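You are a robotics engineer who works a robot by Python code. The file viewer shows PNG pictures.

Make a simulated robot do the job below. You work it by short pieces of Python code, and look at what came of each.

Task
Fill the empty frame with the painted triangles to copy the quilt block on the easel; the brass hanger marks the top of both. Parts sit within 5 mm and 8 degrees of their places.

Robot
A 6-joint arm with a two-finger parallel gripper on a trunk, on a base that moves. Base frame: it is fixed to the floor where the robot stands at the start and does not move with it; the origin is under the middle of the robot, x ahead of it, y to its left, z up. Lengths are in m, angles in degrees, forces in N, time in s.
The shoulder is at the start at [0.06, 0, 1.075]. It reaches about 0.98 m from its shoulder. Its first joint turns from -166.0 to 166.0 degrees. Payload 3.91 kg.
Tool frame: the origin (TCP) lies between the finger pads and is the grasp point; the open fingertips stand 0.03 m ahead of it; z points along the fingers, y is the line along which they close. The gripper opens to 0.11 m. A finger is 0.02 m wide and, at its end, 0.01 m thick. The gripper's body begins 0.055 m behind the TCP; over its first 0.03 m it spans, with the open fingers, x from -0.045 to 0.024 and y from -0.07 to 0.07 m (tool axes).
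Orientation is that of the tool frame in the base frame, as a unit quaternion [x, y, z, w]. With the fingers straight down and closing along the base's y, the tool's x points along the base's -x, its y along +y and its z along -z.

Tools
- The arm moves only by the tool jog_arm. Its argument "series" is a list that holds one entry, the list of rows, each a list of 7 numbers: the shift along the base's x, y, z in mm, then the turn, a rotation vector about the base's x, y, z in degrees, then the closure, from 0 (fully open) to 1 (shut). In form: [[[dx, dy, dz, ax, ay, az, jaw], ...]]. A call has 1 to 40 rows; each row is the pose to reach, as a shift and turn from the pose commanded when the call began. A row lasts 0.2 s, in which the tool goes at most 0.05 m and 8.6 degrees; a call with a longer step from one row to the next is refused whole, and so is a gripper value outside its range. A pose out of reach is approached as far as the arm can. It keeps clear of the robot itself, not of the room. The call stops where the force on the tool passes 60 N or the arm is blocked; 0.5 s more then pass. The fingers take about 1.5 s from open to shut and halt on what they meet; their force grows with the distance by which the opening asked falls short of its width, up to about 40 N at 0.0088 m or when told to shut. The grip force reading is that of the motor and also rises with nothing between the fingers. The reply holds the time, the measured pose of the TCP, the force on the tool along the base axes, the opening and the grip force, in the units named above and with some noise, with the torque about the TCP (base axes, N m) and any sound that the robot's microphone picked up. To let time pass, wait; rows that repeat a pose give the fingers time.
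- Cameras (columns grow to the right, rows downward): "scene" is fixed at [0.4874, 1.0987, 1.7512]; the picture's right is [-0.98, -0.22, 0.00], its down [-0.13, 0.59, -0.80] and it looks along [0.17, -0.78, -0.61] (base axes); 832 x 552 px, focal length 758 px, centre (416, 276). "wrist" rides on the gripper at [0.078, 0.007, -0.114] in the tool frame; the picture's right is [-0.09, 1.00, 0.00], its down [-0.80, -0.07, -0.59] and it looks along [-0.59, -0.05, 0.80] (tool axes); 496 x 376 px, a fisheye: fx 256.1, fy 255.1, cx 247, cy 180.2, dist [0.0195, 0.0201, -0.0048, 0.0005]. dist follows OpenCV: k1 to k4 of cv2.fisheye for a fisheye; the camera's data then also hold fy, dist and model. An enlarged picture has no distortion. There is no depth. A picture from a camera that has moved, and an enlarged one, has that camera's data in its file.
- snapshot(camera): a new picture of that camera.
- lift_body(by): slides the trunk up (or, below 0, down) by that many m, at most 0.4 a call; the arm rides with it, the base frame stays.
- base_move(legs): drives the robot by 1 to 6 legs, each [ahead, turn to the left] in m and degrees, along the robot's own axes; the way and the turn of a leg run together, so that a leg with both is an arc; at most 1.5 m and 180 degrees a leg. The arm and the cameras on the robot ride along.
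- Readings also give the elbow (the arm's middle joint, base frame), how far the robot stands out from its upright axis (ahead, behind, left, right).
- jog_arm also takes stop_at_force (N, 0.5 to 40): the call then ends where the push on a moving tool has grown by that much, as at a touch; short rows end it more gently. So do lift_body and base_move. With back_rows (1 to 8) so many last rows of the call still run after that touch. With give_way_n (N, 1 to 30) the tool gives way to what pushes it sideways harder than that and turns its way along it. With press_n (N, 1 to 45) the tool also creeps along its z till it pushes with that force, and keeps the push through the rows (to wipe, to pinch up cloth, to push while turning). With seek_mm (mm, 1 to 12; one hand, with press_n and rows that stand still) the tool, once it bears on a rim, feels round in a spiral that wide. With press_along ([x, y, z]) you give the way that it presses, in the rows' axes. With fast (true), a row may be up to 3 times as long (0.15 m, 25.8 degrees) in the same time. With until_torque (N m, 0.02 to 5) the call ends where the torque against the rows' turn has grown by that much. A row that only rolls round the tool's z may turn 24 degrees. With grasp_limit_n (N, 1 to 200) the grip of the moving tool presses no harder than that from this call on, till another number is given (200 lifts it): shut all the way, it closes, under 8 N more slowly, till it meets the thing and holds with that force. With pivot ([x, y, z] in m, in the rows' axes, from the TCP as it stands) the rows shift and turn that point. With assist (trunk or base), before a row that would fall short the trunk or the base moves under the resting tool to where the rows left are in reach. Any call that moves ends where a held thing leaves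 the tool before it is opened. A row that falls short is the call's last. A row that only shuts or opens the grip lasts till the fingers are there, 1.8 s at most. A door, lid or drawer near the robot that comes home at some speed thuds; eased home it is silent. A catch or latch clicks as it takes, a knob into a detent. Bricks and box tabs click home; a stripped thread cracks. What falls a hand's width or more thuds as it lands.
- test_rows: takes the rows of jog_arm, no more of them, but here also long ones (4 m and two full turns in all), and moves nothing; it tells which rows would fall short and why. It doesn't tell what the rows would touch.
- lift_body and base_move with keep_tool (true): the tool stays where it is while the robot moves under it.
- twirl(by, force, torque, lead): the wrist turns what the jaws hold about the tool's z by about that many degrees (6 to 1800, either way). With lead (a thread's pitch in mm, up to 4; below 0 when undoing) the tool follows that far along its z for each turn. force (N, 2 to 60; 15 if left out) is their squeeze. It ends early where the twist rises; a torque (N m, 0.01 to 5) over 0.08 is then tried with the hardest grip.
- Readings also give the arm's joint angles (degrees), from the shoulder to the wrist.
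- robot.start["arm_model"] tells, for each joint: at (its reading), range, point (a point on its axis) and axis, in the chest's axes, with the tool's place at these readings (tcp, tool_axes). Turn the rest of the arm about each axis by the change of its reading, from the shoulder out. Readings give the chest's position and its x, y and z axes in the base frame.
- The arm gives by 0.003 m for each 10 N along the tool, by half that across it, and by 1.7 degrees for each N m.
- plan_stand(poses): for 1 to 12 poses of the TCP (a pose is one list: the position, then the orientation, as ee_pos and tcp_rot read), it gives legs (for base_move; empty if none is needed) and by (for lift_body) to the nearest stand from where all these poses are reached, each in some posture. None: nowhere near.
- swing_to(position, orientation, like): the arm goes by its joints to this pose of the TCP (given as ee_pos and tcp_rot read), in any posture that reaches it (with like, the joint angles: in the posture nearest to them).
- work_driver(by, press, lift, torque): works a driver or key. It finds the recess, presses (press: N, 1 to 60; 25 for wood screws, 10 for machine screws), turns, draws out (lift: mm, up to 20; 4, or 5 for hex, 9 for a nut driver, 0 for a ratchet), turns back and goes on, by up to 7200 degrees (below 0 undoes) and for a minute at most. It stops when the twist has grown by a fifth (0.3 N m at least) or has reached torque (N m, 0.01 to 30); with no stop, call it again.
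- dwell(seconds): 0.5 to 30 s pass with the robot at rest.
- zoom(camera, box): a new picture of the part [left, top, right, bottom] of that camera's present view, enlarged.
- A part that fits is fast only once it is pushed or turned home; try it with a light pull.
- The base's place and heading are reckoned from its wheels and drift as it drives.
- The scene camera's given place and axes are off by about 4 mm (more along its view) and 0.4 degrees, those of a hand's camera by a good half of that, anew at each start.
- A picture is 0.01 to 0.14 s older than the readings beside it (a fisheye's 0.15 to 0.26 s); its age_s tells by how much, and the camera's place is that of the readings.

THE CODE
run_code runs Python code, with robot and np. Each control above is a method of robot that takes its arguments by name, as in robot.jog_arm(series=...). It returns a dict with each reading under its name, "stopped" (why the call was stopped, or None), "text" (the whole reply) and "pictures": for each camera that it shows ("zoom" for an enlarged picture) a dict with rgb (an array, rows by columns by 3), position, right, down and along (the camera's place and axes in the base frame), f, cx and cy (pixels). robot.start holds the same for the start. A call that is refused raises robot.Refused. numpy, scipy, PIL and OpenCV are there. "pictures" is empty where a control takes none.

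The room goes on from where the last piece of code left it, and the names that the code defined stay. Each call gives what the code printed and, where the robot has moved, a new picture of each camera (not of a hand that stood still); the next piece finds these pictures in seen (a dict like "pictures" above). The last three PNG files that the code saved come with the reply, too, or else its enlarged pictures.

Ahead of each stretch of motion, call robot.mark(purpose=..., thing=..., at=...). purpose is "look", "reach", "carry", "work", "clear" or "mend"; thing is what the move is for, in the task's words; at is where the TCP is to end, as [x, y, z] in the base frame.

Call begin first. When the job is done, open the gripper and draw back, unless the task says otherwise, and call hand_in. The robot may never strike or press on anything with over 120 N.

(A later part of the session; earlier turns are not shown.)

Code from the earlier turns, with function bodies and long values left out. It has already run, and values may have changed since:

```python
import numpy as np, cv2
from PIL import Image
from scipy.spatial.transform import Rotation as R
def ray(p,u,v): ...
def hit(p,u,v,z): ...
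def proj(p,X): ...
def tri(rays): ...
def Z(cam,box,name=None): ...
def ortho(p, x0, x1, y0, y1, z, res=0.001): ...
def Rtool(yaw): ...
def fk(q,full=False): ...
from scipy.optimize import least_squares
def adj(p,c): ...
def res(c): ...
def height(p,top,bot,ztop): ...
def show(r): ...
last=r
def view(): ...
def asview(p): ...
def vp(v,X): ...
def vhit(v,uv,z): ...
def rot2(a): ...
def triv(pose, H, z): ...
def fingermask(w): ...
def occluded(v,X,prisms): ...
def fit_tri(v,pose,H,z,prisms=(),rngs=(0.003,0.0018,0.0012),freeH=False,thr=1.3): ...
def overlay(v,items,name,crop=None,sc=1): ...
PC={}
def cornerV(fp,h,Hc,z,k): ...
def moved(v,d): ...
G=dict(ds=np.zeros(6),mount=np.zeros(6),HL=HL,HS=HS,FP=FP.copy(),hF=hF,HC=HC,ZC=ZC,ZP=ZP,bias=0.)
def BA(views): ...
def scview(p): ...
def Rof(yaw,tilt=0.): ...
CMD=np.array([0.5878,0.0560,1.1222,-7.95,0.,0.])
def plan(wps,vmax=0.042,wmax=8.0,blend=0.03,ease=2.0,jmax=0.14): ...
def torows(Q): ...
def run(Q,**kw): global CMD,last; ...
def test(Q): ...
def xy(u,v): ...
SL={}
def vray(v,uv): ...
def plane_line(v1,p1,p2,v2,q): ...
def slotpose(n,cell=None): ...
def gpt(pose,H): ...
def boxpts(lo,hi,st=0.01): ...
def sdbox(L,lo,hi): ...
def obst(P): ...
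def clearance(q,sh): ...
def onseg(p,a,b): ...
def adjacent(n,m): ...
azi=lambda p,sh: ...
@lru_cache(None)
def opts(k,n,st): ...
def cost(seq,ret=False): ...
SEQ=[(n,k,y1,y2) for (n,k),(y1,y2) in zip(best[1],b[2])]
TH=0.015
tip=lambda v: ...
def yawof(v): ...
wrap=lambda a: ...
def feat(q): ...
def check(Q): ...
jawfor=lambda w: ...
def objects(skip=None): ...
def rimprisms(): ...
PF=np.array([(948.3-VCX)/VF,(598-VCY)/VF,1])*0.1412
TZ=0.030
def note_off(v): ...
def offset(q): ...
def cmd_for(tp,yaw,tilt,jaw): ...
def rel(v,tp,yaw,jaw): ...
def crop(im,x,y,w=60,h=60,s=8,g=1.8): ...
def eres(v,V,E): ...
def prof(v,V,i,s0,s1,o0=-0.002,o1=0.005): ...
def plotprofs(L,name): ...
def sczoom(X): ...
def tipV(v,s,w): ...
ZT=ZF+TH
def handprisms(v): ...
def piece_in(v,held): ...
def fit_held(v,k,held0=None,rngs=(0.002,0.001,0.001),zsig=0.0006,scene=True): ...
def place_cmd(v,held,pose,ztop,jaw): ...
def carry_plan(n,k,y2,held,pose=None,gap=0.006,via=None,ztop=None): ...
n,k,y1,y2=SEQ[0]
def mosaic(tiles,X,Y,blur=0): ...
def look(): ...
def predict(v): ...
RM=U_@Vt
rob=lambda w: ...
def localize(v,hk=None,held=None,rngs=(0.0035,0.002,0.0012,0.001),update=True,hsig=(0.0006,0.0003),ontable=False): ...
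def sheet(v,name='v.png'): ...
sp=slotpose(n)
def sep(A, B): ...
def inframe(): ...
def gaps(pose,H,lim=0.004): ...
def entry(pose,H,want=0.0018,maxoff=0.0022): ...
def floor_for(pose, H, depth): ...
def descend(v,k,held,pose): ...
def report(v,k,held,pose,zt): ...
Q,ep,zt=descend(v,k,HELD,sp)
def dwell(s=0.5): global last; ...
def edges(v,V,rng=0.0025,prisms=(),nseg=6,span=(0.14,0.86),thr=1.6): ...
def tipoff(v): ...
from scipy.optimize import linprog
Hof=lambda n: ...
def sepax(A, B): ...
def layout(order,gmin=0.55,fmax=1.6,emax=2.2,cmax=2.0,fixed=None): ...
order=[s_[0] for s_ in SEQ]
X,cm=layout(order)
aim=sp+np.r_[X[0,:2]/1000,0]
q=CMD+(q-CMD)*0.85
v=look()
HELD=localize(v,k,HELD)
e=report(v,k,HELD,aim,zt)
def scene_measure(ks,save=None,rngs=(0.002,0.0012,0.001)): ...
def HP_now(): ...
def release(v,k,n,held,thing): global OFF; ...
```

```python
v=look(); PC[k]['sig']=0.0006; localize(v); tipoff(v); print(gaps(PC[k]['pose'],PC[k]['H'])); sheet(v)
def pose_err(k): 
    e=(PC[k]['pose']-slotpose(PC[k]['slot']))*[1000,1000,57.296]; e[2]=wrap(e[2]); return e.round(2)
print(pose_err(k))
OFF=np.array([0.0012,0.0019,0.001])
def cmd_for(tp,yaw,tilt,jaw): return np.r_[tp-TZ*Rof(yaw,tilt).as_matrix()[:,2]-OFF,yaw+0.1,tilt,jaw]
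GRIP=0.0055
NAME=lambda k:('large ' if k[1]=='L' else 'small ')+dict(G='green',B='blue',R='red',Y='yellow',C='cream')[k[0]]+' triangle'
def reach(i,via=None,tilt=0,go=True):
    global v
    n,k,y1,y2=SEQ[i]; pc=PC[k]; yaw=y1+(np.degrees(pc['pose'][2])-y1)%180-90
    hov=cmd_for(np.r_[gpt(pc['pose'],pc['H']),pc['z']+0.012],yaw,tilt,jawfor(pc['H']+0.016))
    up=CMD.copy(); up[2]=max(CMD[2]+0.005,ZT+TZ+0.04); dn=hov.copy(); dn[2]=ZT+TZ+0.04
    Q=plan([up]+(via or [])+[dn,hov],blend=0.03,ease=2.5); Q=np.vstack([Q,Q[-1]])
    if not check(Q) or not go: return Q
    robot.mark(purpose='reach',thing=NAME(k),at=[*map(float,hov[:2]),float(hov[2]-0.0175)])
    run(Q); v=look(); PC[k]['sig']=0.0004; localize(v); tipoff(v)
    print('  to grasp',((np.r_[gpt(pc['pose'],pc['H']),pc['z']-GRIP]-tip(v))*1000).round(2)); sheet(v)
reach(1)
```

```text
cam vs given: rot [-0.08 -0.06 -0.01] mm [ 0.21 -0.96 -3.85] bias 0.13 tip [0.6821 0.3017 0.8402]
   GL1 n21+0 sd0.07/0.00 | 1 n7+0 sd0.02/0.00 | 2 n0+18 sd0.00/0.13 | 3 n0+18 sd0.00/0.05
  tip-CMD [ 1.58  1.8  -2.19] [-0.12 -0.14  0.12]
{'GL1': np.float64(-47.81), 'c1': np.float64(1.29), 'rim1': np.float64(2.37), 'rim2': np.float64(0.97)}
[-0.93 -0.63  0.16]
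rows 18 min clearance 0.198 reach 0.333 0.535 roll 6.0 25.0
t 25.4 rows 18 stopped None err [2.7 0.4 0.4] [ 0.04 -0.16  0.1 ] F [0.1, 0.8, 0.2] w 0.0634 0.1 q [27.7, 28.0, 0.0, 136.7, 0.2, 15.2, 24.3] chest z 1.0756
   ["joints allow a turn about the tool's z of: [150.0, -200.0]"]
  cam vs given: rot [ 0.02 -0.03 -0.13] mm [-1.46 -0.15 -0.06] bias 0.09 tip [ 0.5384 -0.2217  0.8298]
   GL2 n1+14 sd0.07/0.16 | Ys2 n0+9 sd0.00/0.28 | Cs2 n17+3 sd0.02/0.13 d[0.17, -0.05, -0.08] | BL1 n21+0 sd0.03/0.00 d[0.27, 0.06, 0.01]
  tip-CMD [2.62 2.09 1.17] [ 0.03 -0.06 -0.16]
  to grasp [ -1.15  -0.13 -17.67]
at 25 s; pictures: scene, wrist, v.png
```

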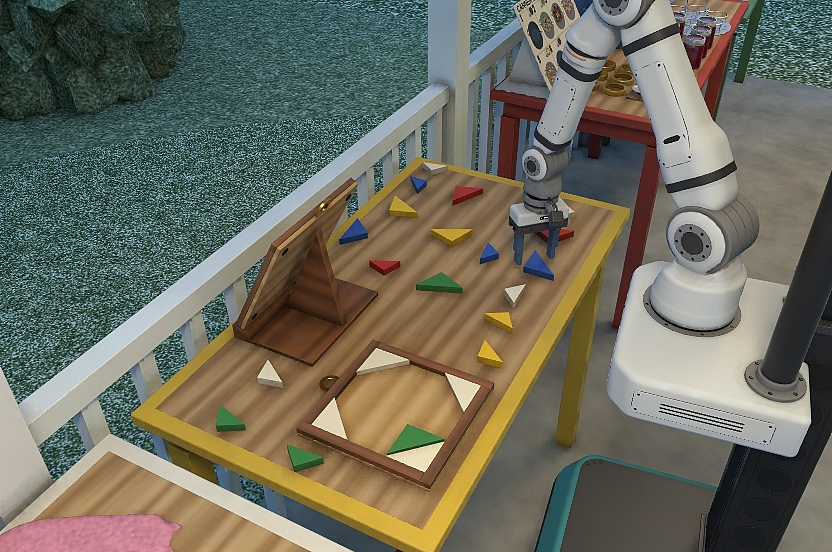

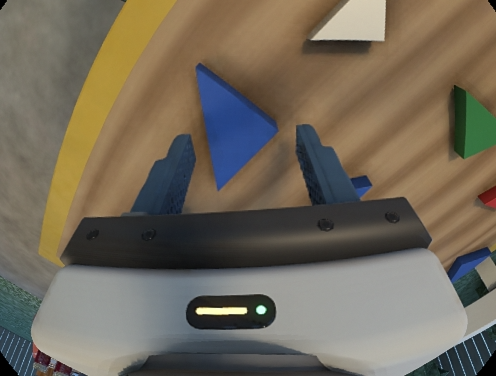

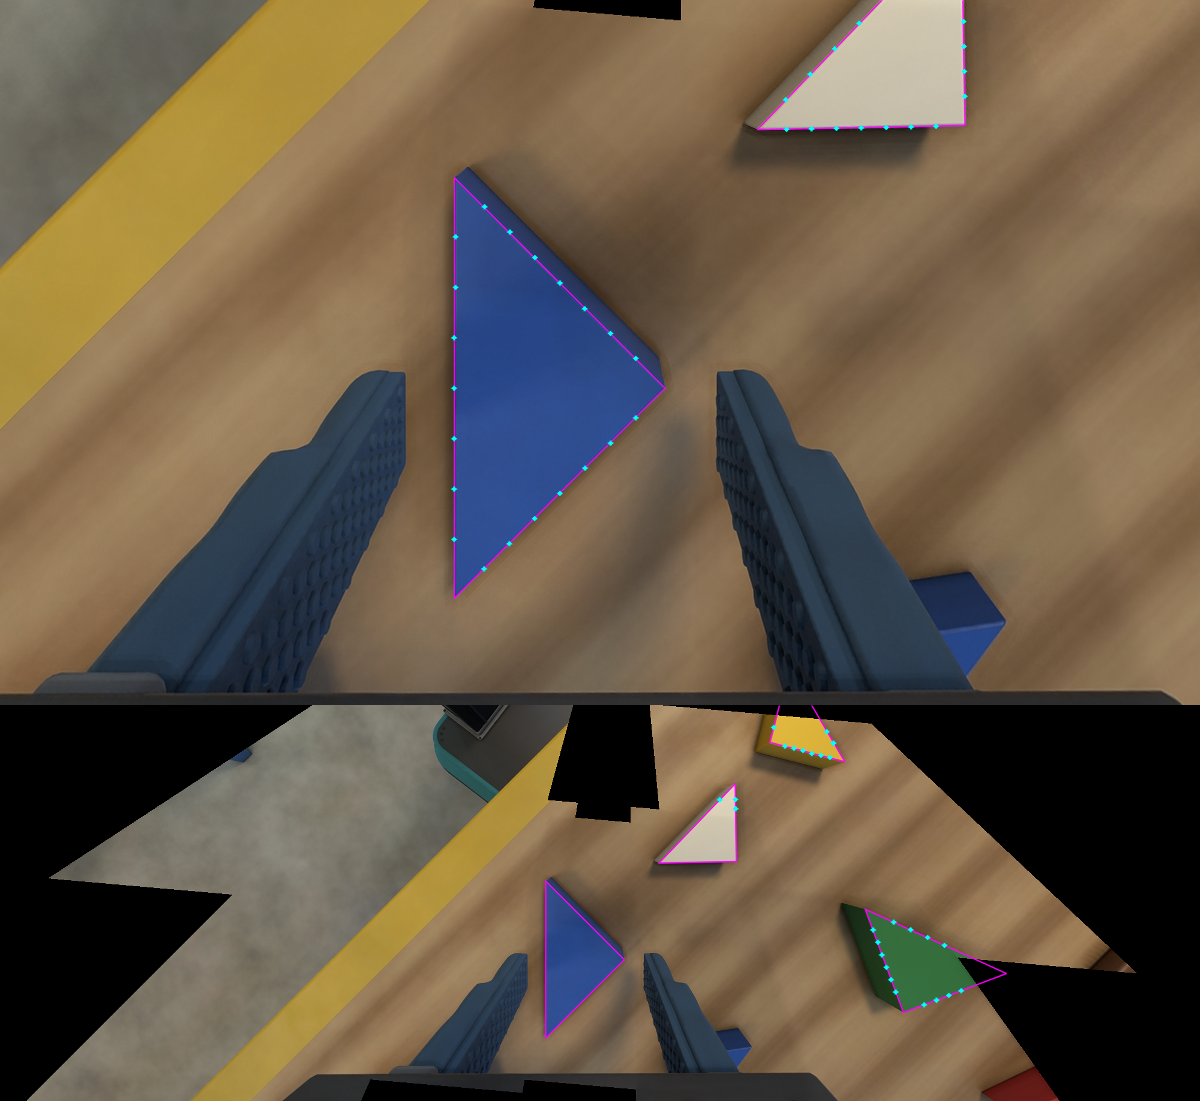

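```python
PC['GL1']['sig']=0.0003
def grasp(i,grip=None):
    global v,HELD,OFF
    n,k,y1,y2=SEQ[i]; pc=PC[k]; y0=yawof(v); yaw=y0+(np.degrees(pc['pose'][2])-y0)%180-90
    gq=rel(v,np.r_[gpt(pc['pose'],pc['H']),pc['z']-(grip or GRIP)],yaw,jawfor(pc['H']+0.009))
    Q=np.vstack([plan([gq],vmax=0.009,ease=1),np.r_[gq[:5],jawfor(pc['H']-0.004)]]); run(Q)
    v=look(); pc['sig']=0.001; HELD=localize(v,k,None,ontable=True,hsig=(0.0015,0.00005)); tipoff(v); pc['where']='hand'; sheet(v)
    OFF=tip(v)-CMD[:3]-TZ*Rof(*CMD[3:5]).as_matrix()[:,2]
    return last['grasp_force']>6 and abs(last['gripper_width']-pc['H'])<0.0025
def targets(i):
    X,cm=layout([s_[0] for s_ in SEQ[i:]]); sp=slotpose(SEQ[i][0])
    print('  plan: final',X[0,:2].round(2),'entry',(X[0,2:4]-X[0,:2]).round(2),'clear %.2f'%X[0,4],'worst later %.2f'%cm)
    return sp+np.r_[X[0,:2]/1000,0],sp+np.r_[X[0,2:4]/1000,0]
OFFF=np.array([0.0015,0.0018,0.0015])
def obstacle_top(pose,H):
    A=triv(pose,H,0)[:,:2]; return max([G['ZC']]+[z for B,z in inframe().values() if sep(A,B)<0.008])
def carry(i,via=None,gap=0.004,go=True):
    global v,HELD,AIM,ENT
    n,k,y1,y2=SEQ[i]; H=PC[k]['H']; AIM,ENT=targets(i); zt=obstacle_top(AIM,H)+gap+TH
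    q=np.r_[gpt(ENT,H),zt+0.025,y2,CMD[4],CMD[5]]
    for _ in range(3):
        u=dict(cmd=q,R=Rof(q[3]-0.1,q[4]).as_matrix()@RM); u['t']=q[:3]+TZ*Rof(*q[3:5]).as_matrix()[:,2]+OFFF-u['R']@PF; q=place_cmd(u,HELD,ENT,zt,CMD[5])
    zc=q[2]-zt+ZT+TH+0.028; up=CMD.copy(); up[2]=zc; dn=q.copy(); dn[2]=zc
    Q=plan([up]+[np.r_[w[:2],zc,w[2],CMD[4:]] for w in(via or [])]+[dn,q],blend=0.025,ease=3); Q=np.vstack([Q,Q[-1],Q[-1]])
    if not check(Q) or not go: return Q
    robot.mark(purpose='carry',thing=NAME(k),at=[*map(float,q[:2]),float(q[2]-0.013)])
    run(Q); v=look(); HELD=localize(v,k,HELD); tipoff(v); report(v,k,HELD,ENT,zt); sheet(v)
ok=grasp(1); print(ok)
if ok: Image.open('v.png').save('g.png'); carry(1)
```

```text
t 26.8 rows 4 stopped None err [ 1.8 -0.8 -2.2] [-0.06 -0.1   0.03] F [-1.2, -0.1, 0.7] w 0.0475 15.8 q [28.0, 31.0, 0.0, 136.8, 0.1, 12.2, 24.1] chest z 1.0756
   ["joints allow a turn about the tool's z of: [150.0, -200.0]"]
  cam vs given: rot [-0.09 -0.03 -0.15] mm [-0.77  0.78 -0.69] bias 0.07 tip [ 0.536  -0.2222  0.8117]
   GL2 n0+10 sd0.00/0.21 d[-0.1, -0.17, -0.02] | Ys2 n0+6 sd0.00/0.38 | Cs2 n17+3 sd0.01/0.10
  held n [ 5 10 10] [4 4 7] sd 0.04/0.06 bias [0.09 0.07] depth 5.96 offset [ 0.38 -0.06] yaw -0.08
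  tip-CMD [1.38 1.77 0.7 ] [-0.05 -0.06 -0.22]
True
  plan: final [ 0.74 -0.  ] entry [-0.97  0.63] clear 2.00 worst later 1.64
rows 18 min clearance 0.088 reach 0.352 0.539 roll -10.0 24.0
t 30.5 rows 18 stopped None err [ 0.9  1.9 -0.3] [0.11 0.03 0.21] F [-0.4, -0.3, -0.5] w 0.0475 16.1 q [-28.3, 41.8, 0.0, 102.6, 0.2, 35.6, -9.8] chest z 1.0756
   ['mean force: [-0.01, 0.11, -0.3]', "joints allow a turn about the tool's z of: [180.0, -160.0]"]
  cam vs given: rot [-0.02  0.04  0.05] mm [-1.78 -0.49 -0.92] bias 0.05 tip [0.7552 0.1742 0.8356]
   GL1 n21+6 sd0.05/0.02 | 1 n0+10 sd0.00/0.09 | 2 n0+14 sd0.00/0.11 | 3 n7+0 sd0.04/0.00
  held n [ 5 10 10] [2 6 1] sd 0.04/0.02 bias [0.05 0.06] depth 5.90 offset [ 0.44 -0.13] yaw 0.02
  tip-CMD [0.77 2.99 1.3 ] [0.03 0.1  0.05]
  piece - aim [-0.57  1.2   0.25] z -0.27 gaps {'c3': np.float64(3.12), 'rim0': np.float64(3.01), 'rim3': np.float64(3.03)}
at 31 s; pictures: scene, wrist, g.png, v.png
```

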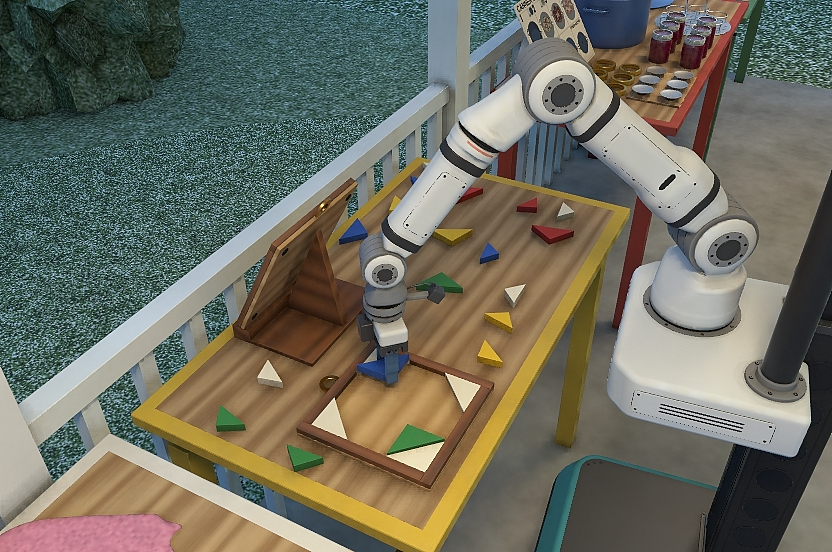

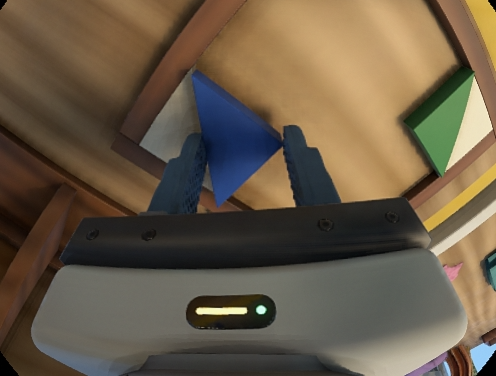

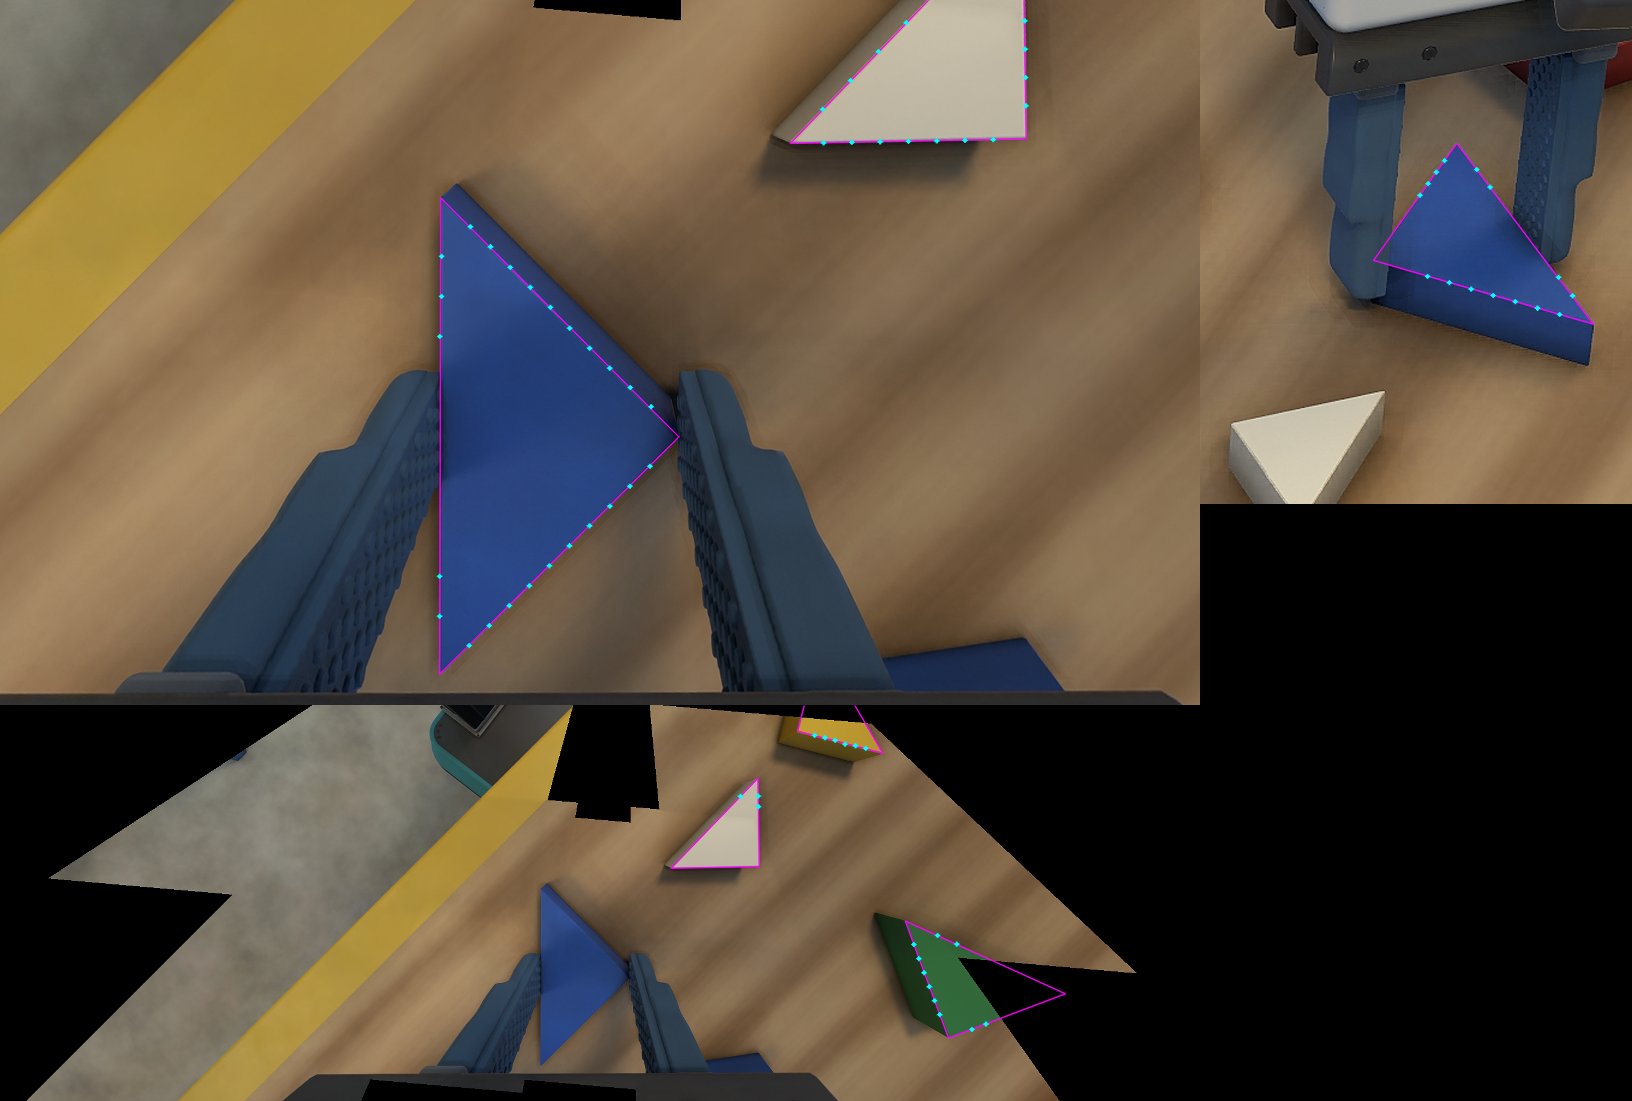

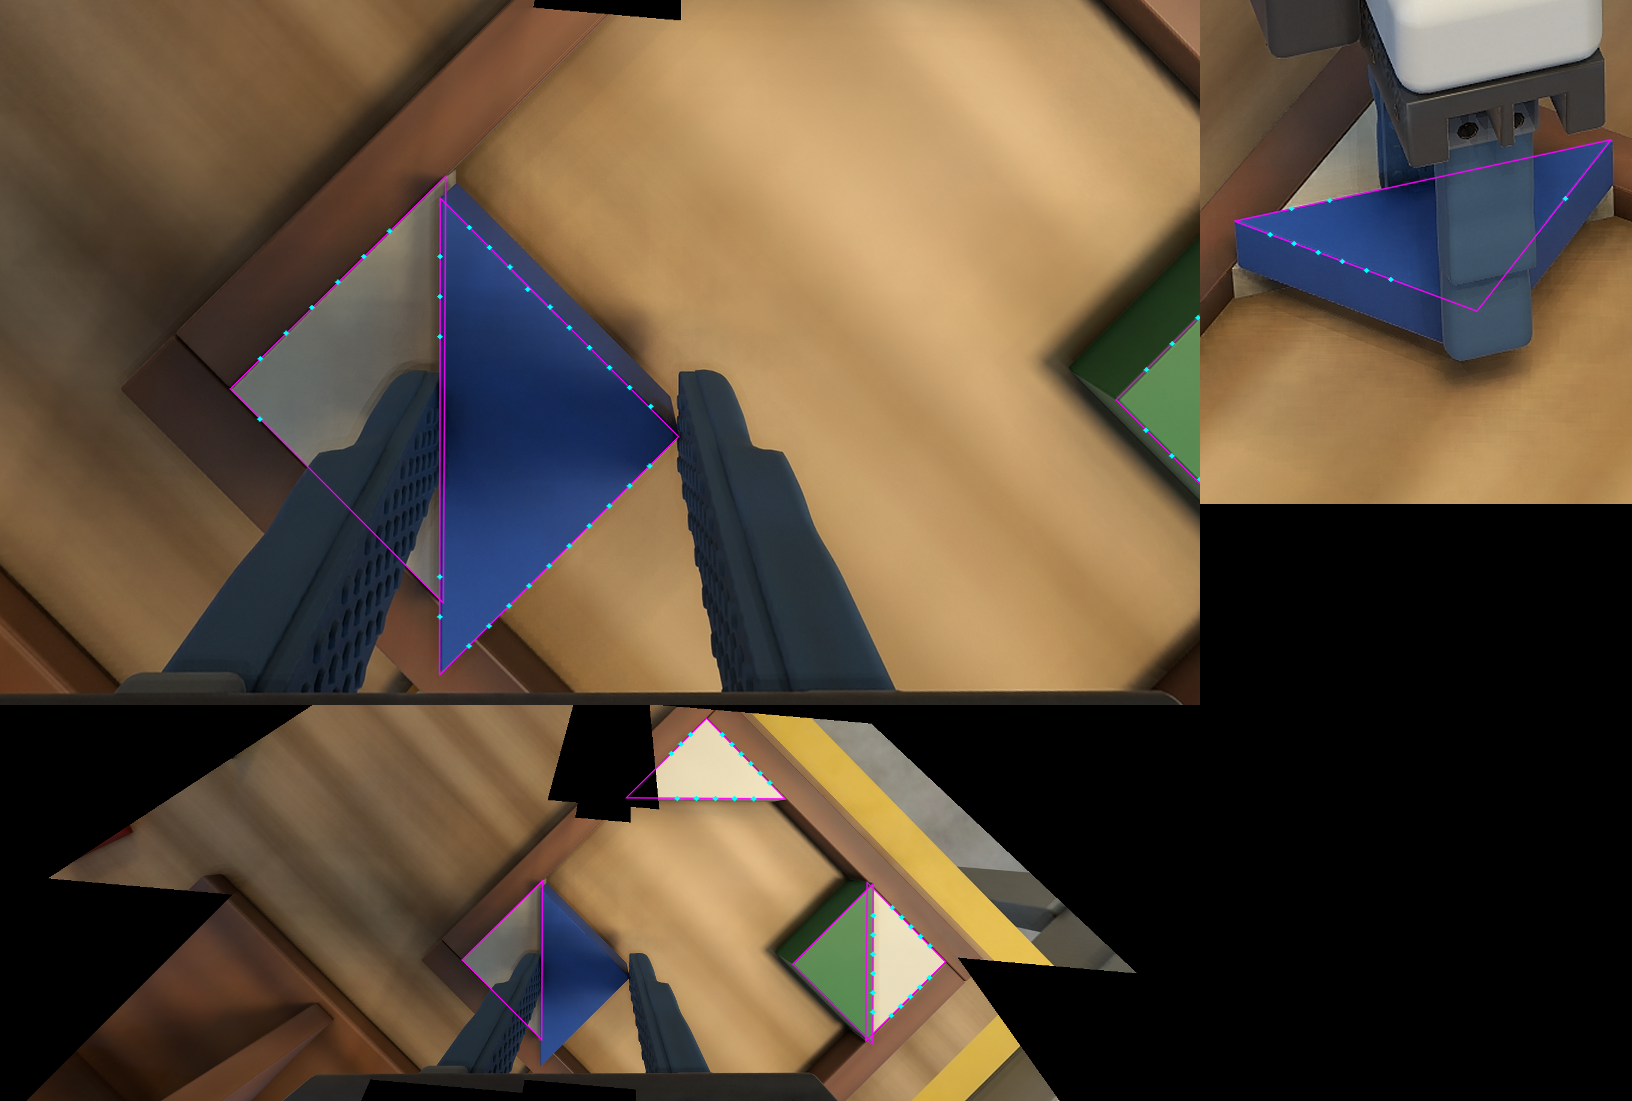

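```python
DATA=[]
def curoff(v): return tip(v)-v['cmd'][:3]-TZ*Rof(*v['cmd'][3:5]).as_matrix()[:,2]
OFFS_=np.array([0.0012,0.0018,0.0015])
def insert(i,trust=0.4,slide=True):
    global v,HELD,ZREL
    n,k,y1,y2=SEQ[i]; H=PC[k]['H']; x=piece_in(v,HELD); depth=x[3]-tip(v)[2]+0.0105*abs(np.sin(np.radians(CMD[4])))
    ZREL=max(floor_for(AIM,H,depth),floor_for(ENT,H,depth)); o0=curoff(v); corr=(o0-OFFS_)*(1-trust)
    qe=place_cmd(v,HELD,ENT,ZREL,CMD[5]); qa=place_cmd(v,HELD,AIM,ZREL,CMD[5]); qe[:3]+=corr; qa[:3]+=corr
    print('  drop %.1f'%((ZREL-ZT)*1000),'move',((qe-CMD)[:4]*[1000,1000,1000,1]).round(2))
    a=qe.copy(); a[2]=CMD[2]-0.001; b=a.copy(); b[2]=CMD[2]-0.0025; m=int(np.ceil((b[2]-qe[2])/0.004))
    Q=[a,b]+[b+(qe-b)*(j+1)/m for j in range(m)]
    if slide: qa=qe+(qa-qe)*0.8; Q+=[qa,qa,qa]
    else: Q+=[qe,qe]
    r=run(np.array(Q),stop_at_force=5); v=look(); HELD=localize(v,k,HELD); tipoff(v); DATA.append((n,o0,curoff(v))); e=report(v,k,HELD,AIM,ZREL); sheet(v); return r['stopped'],e
st,e=insert(1)
```

```text
drop 2.1 move [  0.4   -0.44 -11.75  -0.25]
t 32.3 rows 8 stopped None err [ 2.   1.2 -2.7] [0.11 0.03 0.34] F [-0.6, -0.5, 0.5] w 0.0475 16.0 q [-28.1, 43.3, 0.0, 102.2, 0.2, 34.5, -9.9] chest z 1.0755
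   ['mean force: [0.03, -0.09, -0.54]', "joints allow a turn about the tool's z of: [180.0, -160.0]"]
  cam vs given: rot [-0.08  0.02  0.15] mm [-1.02 -0.53 -0.54] bias 0.09 tip [0.7573 0.173  0.8232]
   GL1 n10+10 sd0.08/0.13 | 1 n0+9 sd0.00/0.07 | 2 n0+15 sd0.00/0.08 | 3 n7+0 sd0.03/0.00
  held n [ 5 10 10] [2 6 1] sd 0.04/0.04 bias [0.09 0.06] depth 5.72 offset [ 0.49 -0.13] yaw 0.05
  tip-CMD [1.65 2.71 0.69] [-0.01  0.12  0.23]
  piece - aim [0.55 0.63 0.21] z -0.91 gaps {'c3': np.float64(1.07), 'rim0': np.float64(0.66), 'rim3': np.float64(2.43)}
at 32 s; pictures: scene, wrist, v.png
```

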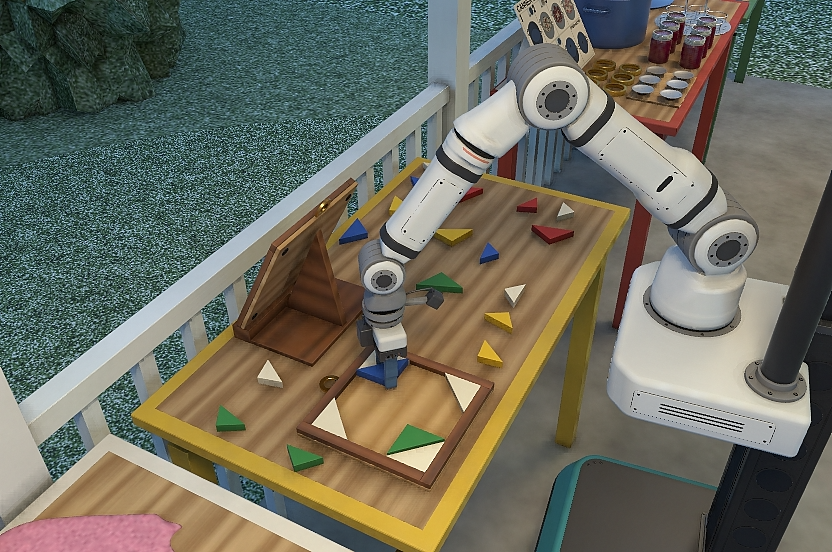

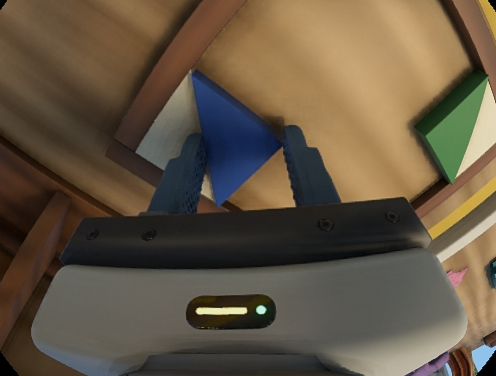

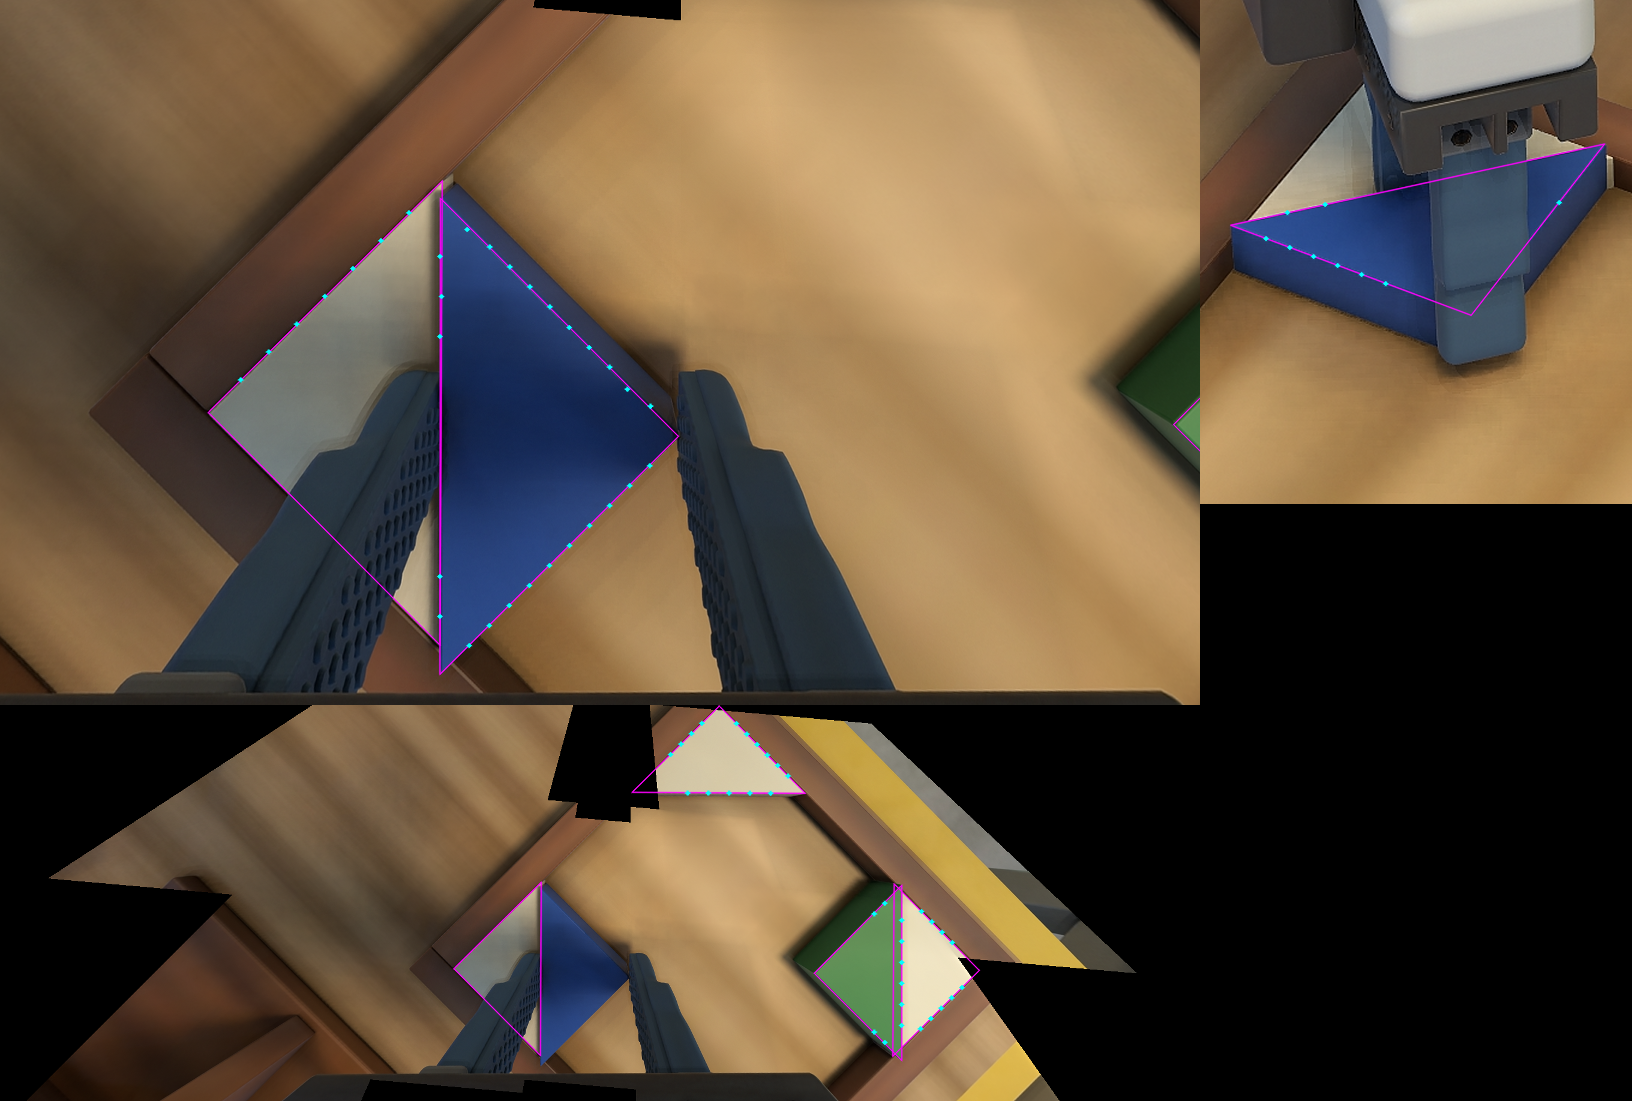

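```python
def accept(i):
    n,k,_,_=SEQ[i]; x=piece_in(v,HELD)
    if i==len(SEQ)-1: return 9
    fx=[B for B,_ in inframe().values()]+[triv(x[:3],PC[k]['H'],0)[:,:2]]; order=[s_[0] for s_ in SEQ[i+1:]]; X,cm=layout(order,fixed=fx)
    print('  later clearances',' '.join('%s %.2f'%(a,b) for a,b in zip(order,X[:,4]) if b<1.99),'| squeezed',[(a,round(b,2)) for a,b in zip(order,X[:,9]) if b>0.01]); return cm
accept(1)
```

```text
later clearances creamY 1.57 creamG 1.57 sideLG 1.79 creamB 1.64 creamR 1.57 sideLB 1.91 sideLR 1.97 | squeezed []
at 32 s; pictures: none, as the robot has not moved
```

```python
def letgo(i):
    n,k,_,_=SEQ[i]; x=piece_in(v,HELD); PC[k].update(pose=x[:3],z=ZT,where='frame',slot=n,sig=0.001)
    o=CMD.copy(); o[5]=jawfor(PC[k]['H']+0.006); u1=o.copy(); u1[2]+=0.006; u2=o.copy(); u2[2]+=0.02
    robot.mark(purpose='clear',thing=NAME(k),at=[*map(float,u2[:3])]); run(np.array([o,u1,u2]))
def verify(i):
    k=SEQ[i][1]; scene_measure([k]); print('  ',SEQ[i][0],'off nominal',pose_err(k),{a:float(b) for a,b in gaps(PC[k]['pose'],PC[k]['H']).items() if a!=k})
letgo(1); OFF=np.array([0.0012,0.0019,0.001]); reach(2); verify(1)
```

```text
t 33.6 rows 3 stopped None err [ 0.5  1.2 -0.4] [ 0.    0.   -0.24] F [-0.4, -0.4, -0.4] w 0.0536 0.1 q [-28.1, 40.8, 0.0, 102.5, 0.2, 36.7, -9.4] chest z 1.0755
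   ["joints allow a turn about the tool's z of: [180.0, -160.0]"]
rows 21 min clearance 0.068 reach 0.503 0.687 roll -93.0 -10.0
t 38.1 rows 21 stopped None err [ 0.9  1.4 -1.9] [0.01 0.26 0.06] F [0.1, -0.3, 0.6] w 0.0636 0.1 q [36.4, 59.3, 0.0, 66.4, -0.1, 54.4, -93.1] chest z 1.0755
   ["joints allow a turn about the tool's z of: [260.0, -80.0]"]
  cam vs given: rot [ 0.03 -0.02 -0.12] mm [-0.82  2.02 -0.07] bias 0.07 tip [ 0.7394 -0.4921  0.8288]
   RL1 n0+9 sd0.00/0.13 | Rs1 n10+9 sd0.06/0.06 | RL2 n21+0 sd0.11/0.00 d[-0.14, -0.27, 0.12] | Cs4 n17+5 sd0.06/0.05
  tip-CMD [0.53 4.48 0.1 ] [-0.02  0.13 -0.16]
  to grasp [  0.56  -2.81 -16.6 ]
  scene BL1 [8 8 8] mean 0.12 sd 0.03 moved [-0.63  0.71 -0.61]
   corB off nominal [ 0.66  1.34 -0.4 ] {'c3': 1.84, 'rim0': 1.09, 'rim3': 3.31}
at 38 s; pictures: scene, wrist, v.png
```

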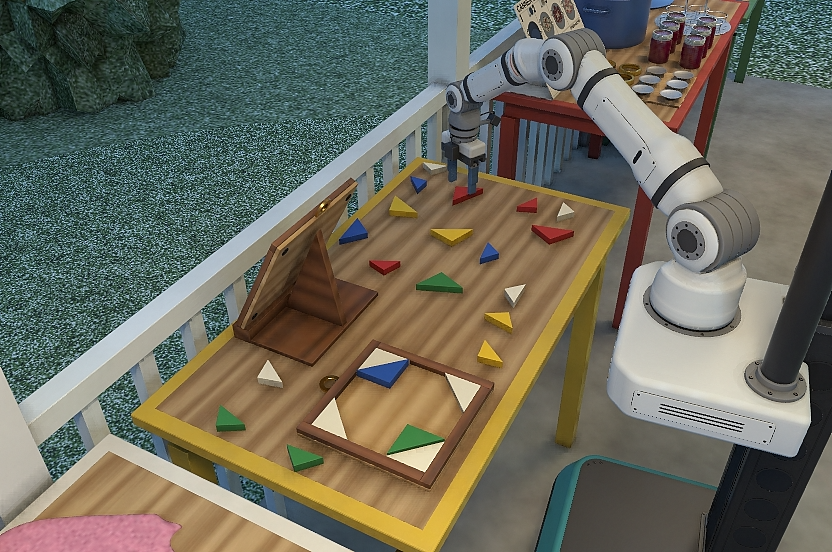

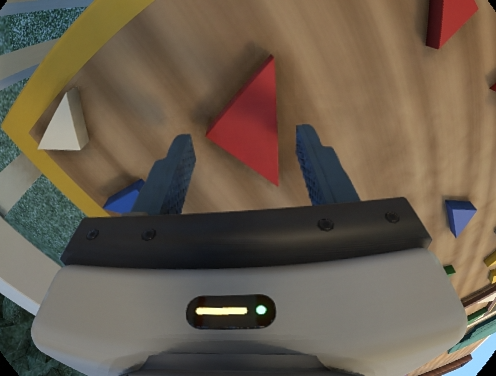

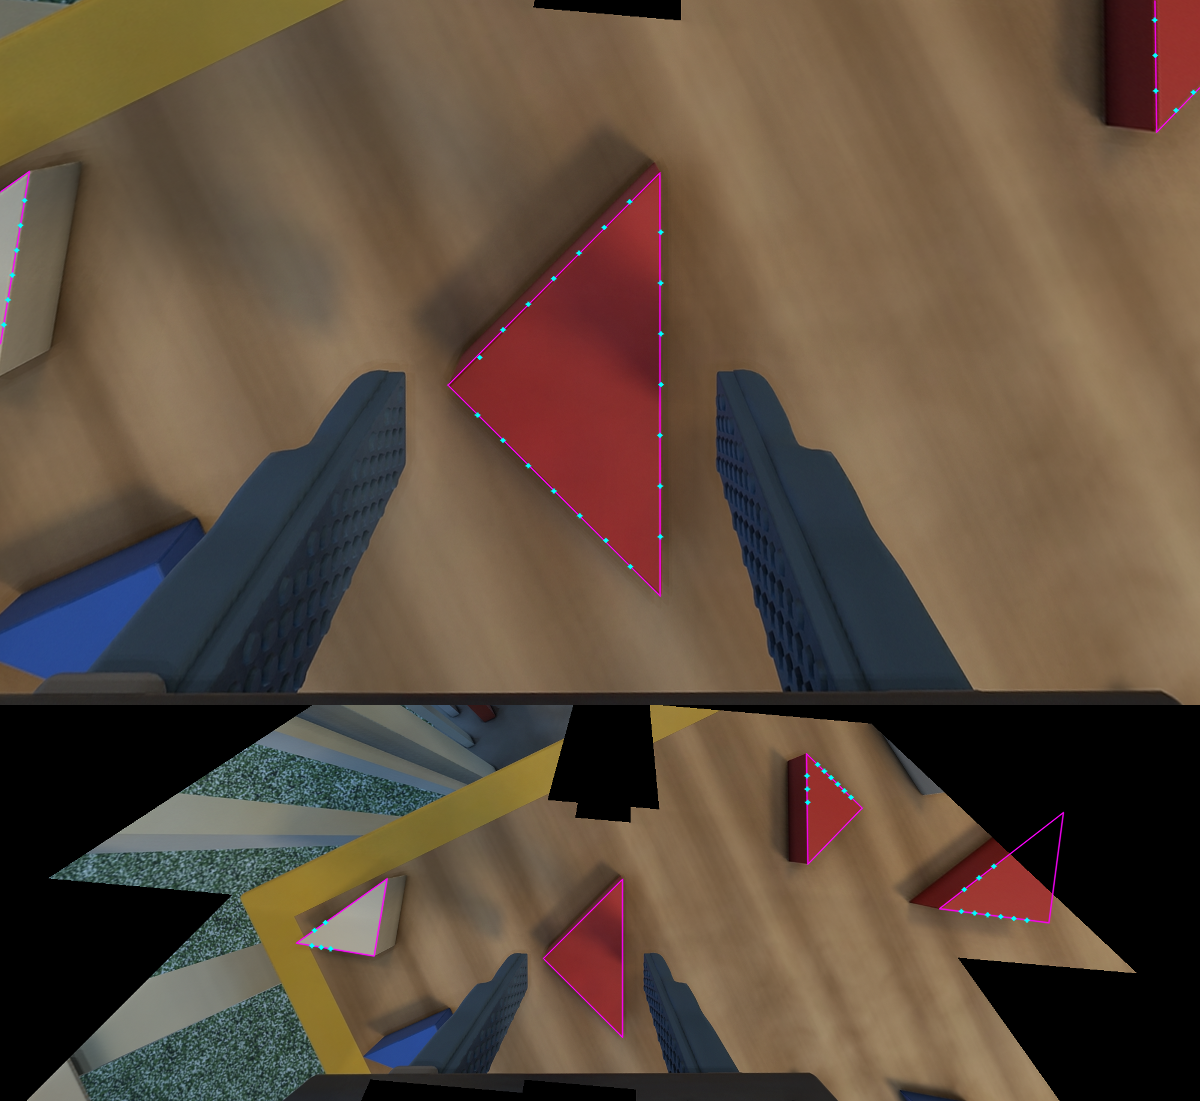

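```python
ok=grasp(2); print(ok)
if ok: carry(2)
```

```text
t 39.6 rows 4 stopped None err [ 2.   0.9 -0.1] [0.06 0.15 0.39] F [-0.1, 0.4, -0.3] w 0.0473 15.4 q [36.5, 61.0, 0.0, 65.4, -0.1, 53.7, -93.8] chest z 1.0756
   ["joints allow a turn about the tool's z of: [260.0, -70.0]"]
  cam vs given: rot [0.02 0.03 0.08] mm [-0.56  0.48 -1.09] bias 0.06 tip [ 0.7404 -0.4956  0.8138]
   RL1 n0+8 sd0.00/0.16 | Rs1 n8+12 sd0.06/0.10 | Cs4 n12+9 sd0.04/0.03
  held n [ 4 10 10] [2 2 8] sd 0.11/0.16 bias [0.12 0.04] depth 3.85 offset [ 0.41 -0.12] yaw 0.18
  tip-CMD [0.91 3.82 1.73] [-0.01  0.09  0.19]
True
  plan: final [-0.32  1.19] entry [-0.31 -1.42] clear 2.00 worst later 1.56
rows 25 min clearance 0.064 reach 0.518 0.689 roll -94.0 89.0
t 44.7 rows 25 stopped None err [ 1.8  2.6 -1.4] [0.23 0.4  0.08] F [0.1, -0.2, 0.0] w 0.0473 15.5 q [-36.3, 48.6, 0.0, 87.4, 0.4, 44.1, 88.5] chest z 1.0755
   ['mean force: [-0.26, 0.15, -0.42]', "joints allow a turn about the tool's z of: [80.0, -260.0]"]
  cam vs given: rot [ 0.04  0.22 -0.16] mm [-1.37 -0.83 -0.27] bias 0.06 tip [0.7827 0.2747 0.8374]
   Gs1 n0+11 sd0.00/0.13 d[0.13, -0.14, -0.05] | Gs2 n21+0 sd0.08/0.00 d[0.0, -0.32, 0.18] | GL1 n14+6 sd0.07/1.22 | 0 n8+0 sd0.05/0.00 | 1 n0+12 sd0.00/0.03 | 2 n0+18 sd0.00/0.08
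  held n [ 4 10 10] [2 8 0] sd 0.08/0.23 bias [0.1  0.05] depth 3.74 offset [0.79 0.01] yaw 0.19
  tip-CMD [0.76 2.46 1.02] [ 0.18  0.35 -0.19]
  piece - aim [-0.44  0.35 -0.08] z -0.58 gaps {'c0': np.float64(2.14), 'rim0': np.float64(2.72), 'rim1': np.float64(1.73)}
at 45 s; pictures: scene, wrist, v.png
```

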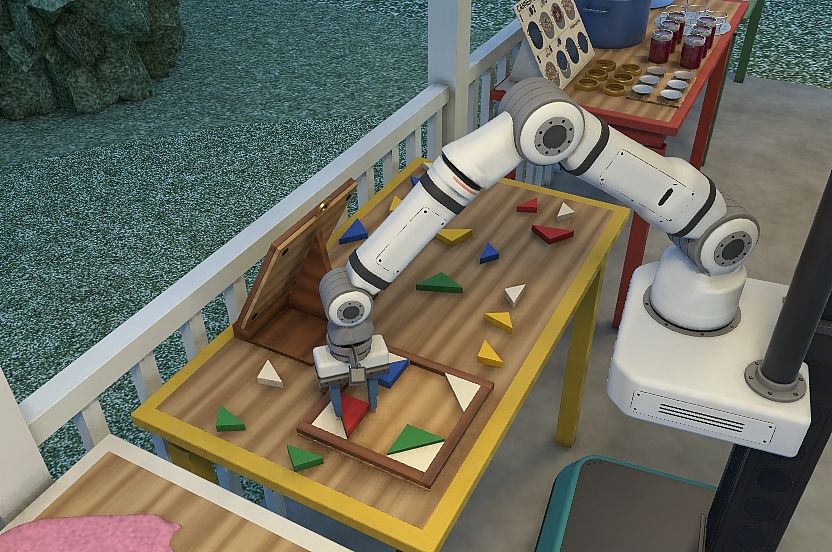

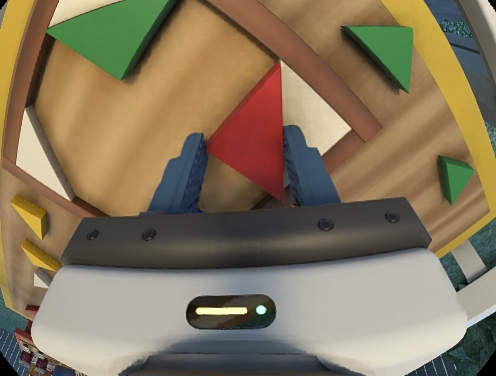

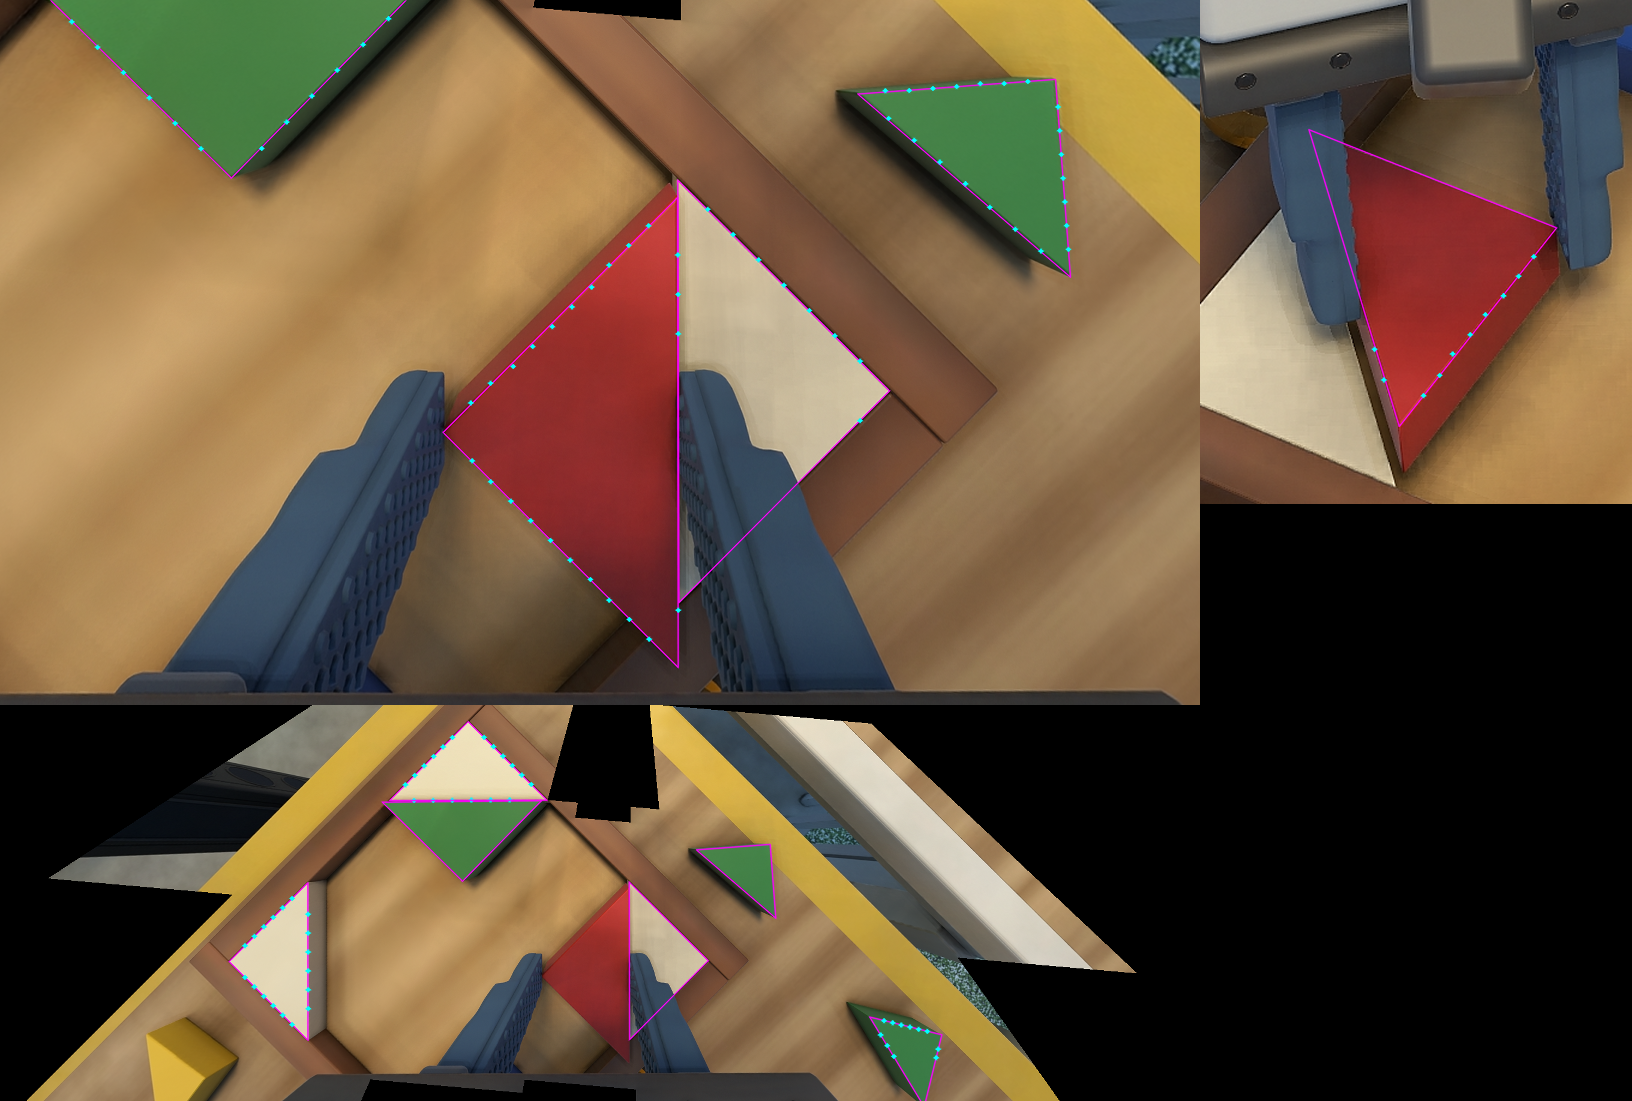

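```python
def grasp(i,grip=None):
    global v,HELD
    n,k,y1,y2=SEQ[i]; pc=PC[k]; y0=yawof(v); yaw=y0+(np.degrees(pc['pose'][2])-y0)%180-90
    gq=rel(v,np.r_[gpt(pc['pose'],pc['H']),pc['z']-(grip or GRIP)],yaw,jawfor(pc['H']+0.009)); gq[2]+=0.6*(curoff(v)[2]-0.001)
    Q=np.vstack([plan([gq],vmax=0.009,ease=1),np.r_[gq[:5],jawfor(pc['H']-0.004)]]); run(Q)
    v=look(); pc['sig']=0.001; HELD=localize(v,k,None,ontable=True,hsig=(0.0015,0.00005)); tipoff(v); pc['where']='hand'; sheet(v)
    return last['grasp_force']>6 and abs(last['gripper_width']-pc['H'])<0.0025 and piece_in(v,HELD)[3]-tip(v)[2]>0.003
OFFS_=np.array([0.0013,0.0021,0.0012]); GRIP=0.005
st,e=insert(2); accept(2)
```

```text
drop 0.4 move [  0.13  -0.17 -13.13   0.08]
t 46.5 rows 8 stopped None err [ 1.   1.7 -0.7] [ 0.07  0.35 -0.  ] F [0.9, 0.1, -0.3] w 0.0473 15.9 q [-36.4, 50.0, 0.0, 87.2, 0.3, 43.0, 88.5] chest z 1.0755
   ['mean force: [-0.11, -0.21, -0.07]', "joints allow a turn about the tool's z of: [80.0, -260.0]"]
  cam vs given: rot [ 0.05  0.15 -0.13] mm [-2.08 -0.75 -0.03] bias 0.04 tip [0.7831 0.275  0.8244]
   Gs1 n0+7 sd0.00/0.12 d[0.08, -0.16, -0.04] | Gs2 n21+0 sd0.12/0.00 | GL1 n12+6 sd0.04/1.09 | 0 n8+0 sd0.03/0.00 | 1 n0+12 sd0.00/0.02 | 2 n0+18 sd0.00/0.09
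  held n [ 4 10 10] [2 8 0] sd 0.07/0.12 bias [0.12 0.07] depth 3.63 offset [ 0.88 -0.06] yaw 0.21
  tip-CMD [0.8  1.76 1.14] [ 0.15  0.29 -0.19]
  piece - aim [-0.36 -0.88  0.02] z -0.09 gaps {'c0': np.float64(1.76), 'rim0': np.float64(2.34), 'rim1': np.float64(1.5)}
  later clearances creamY 1.69 creamG 1.77 sideLG 1.76 sideLY 1.96 creamB 1.74 creamR 1.39 sideLB 1.87 sideLR 1.47 | squeezed []
at 47 s; pictures: scene, wrist, v.png
```

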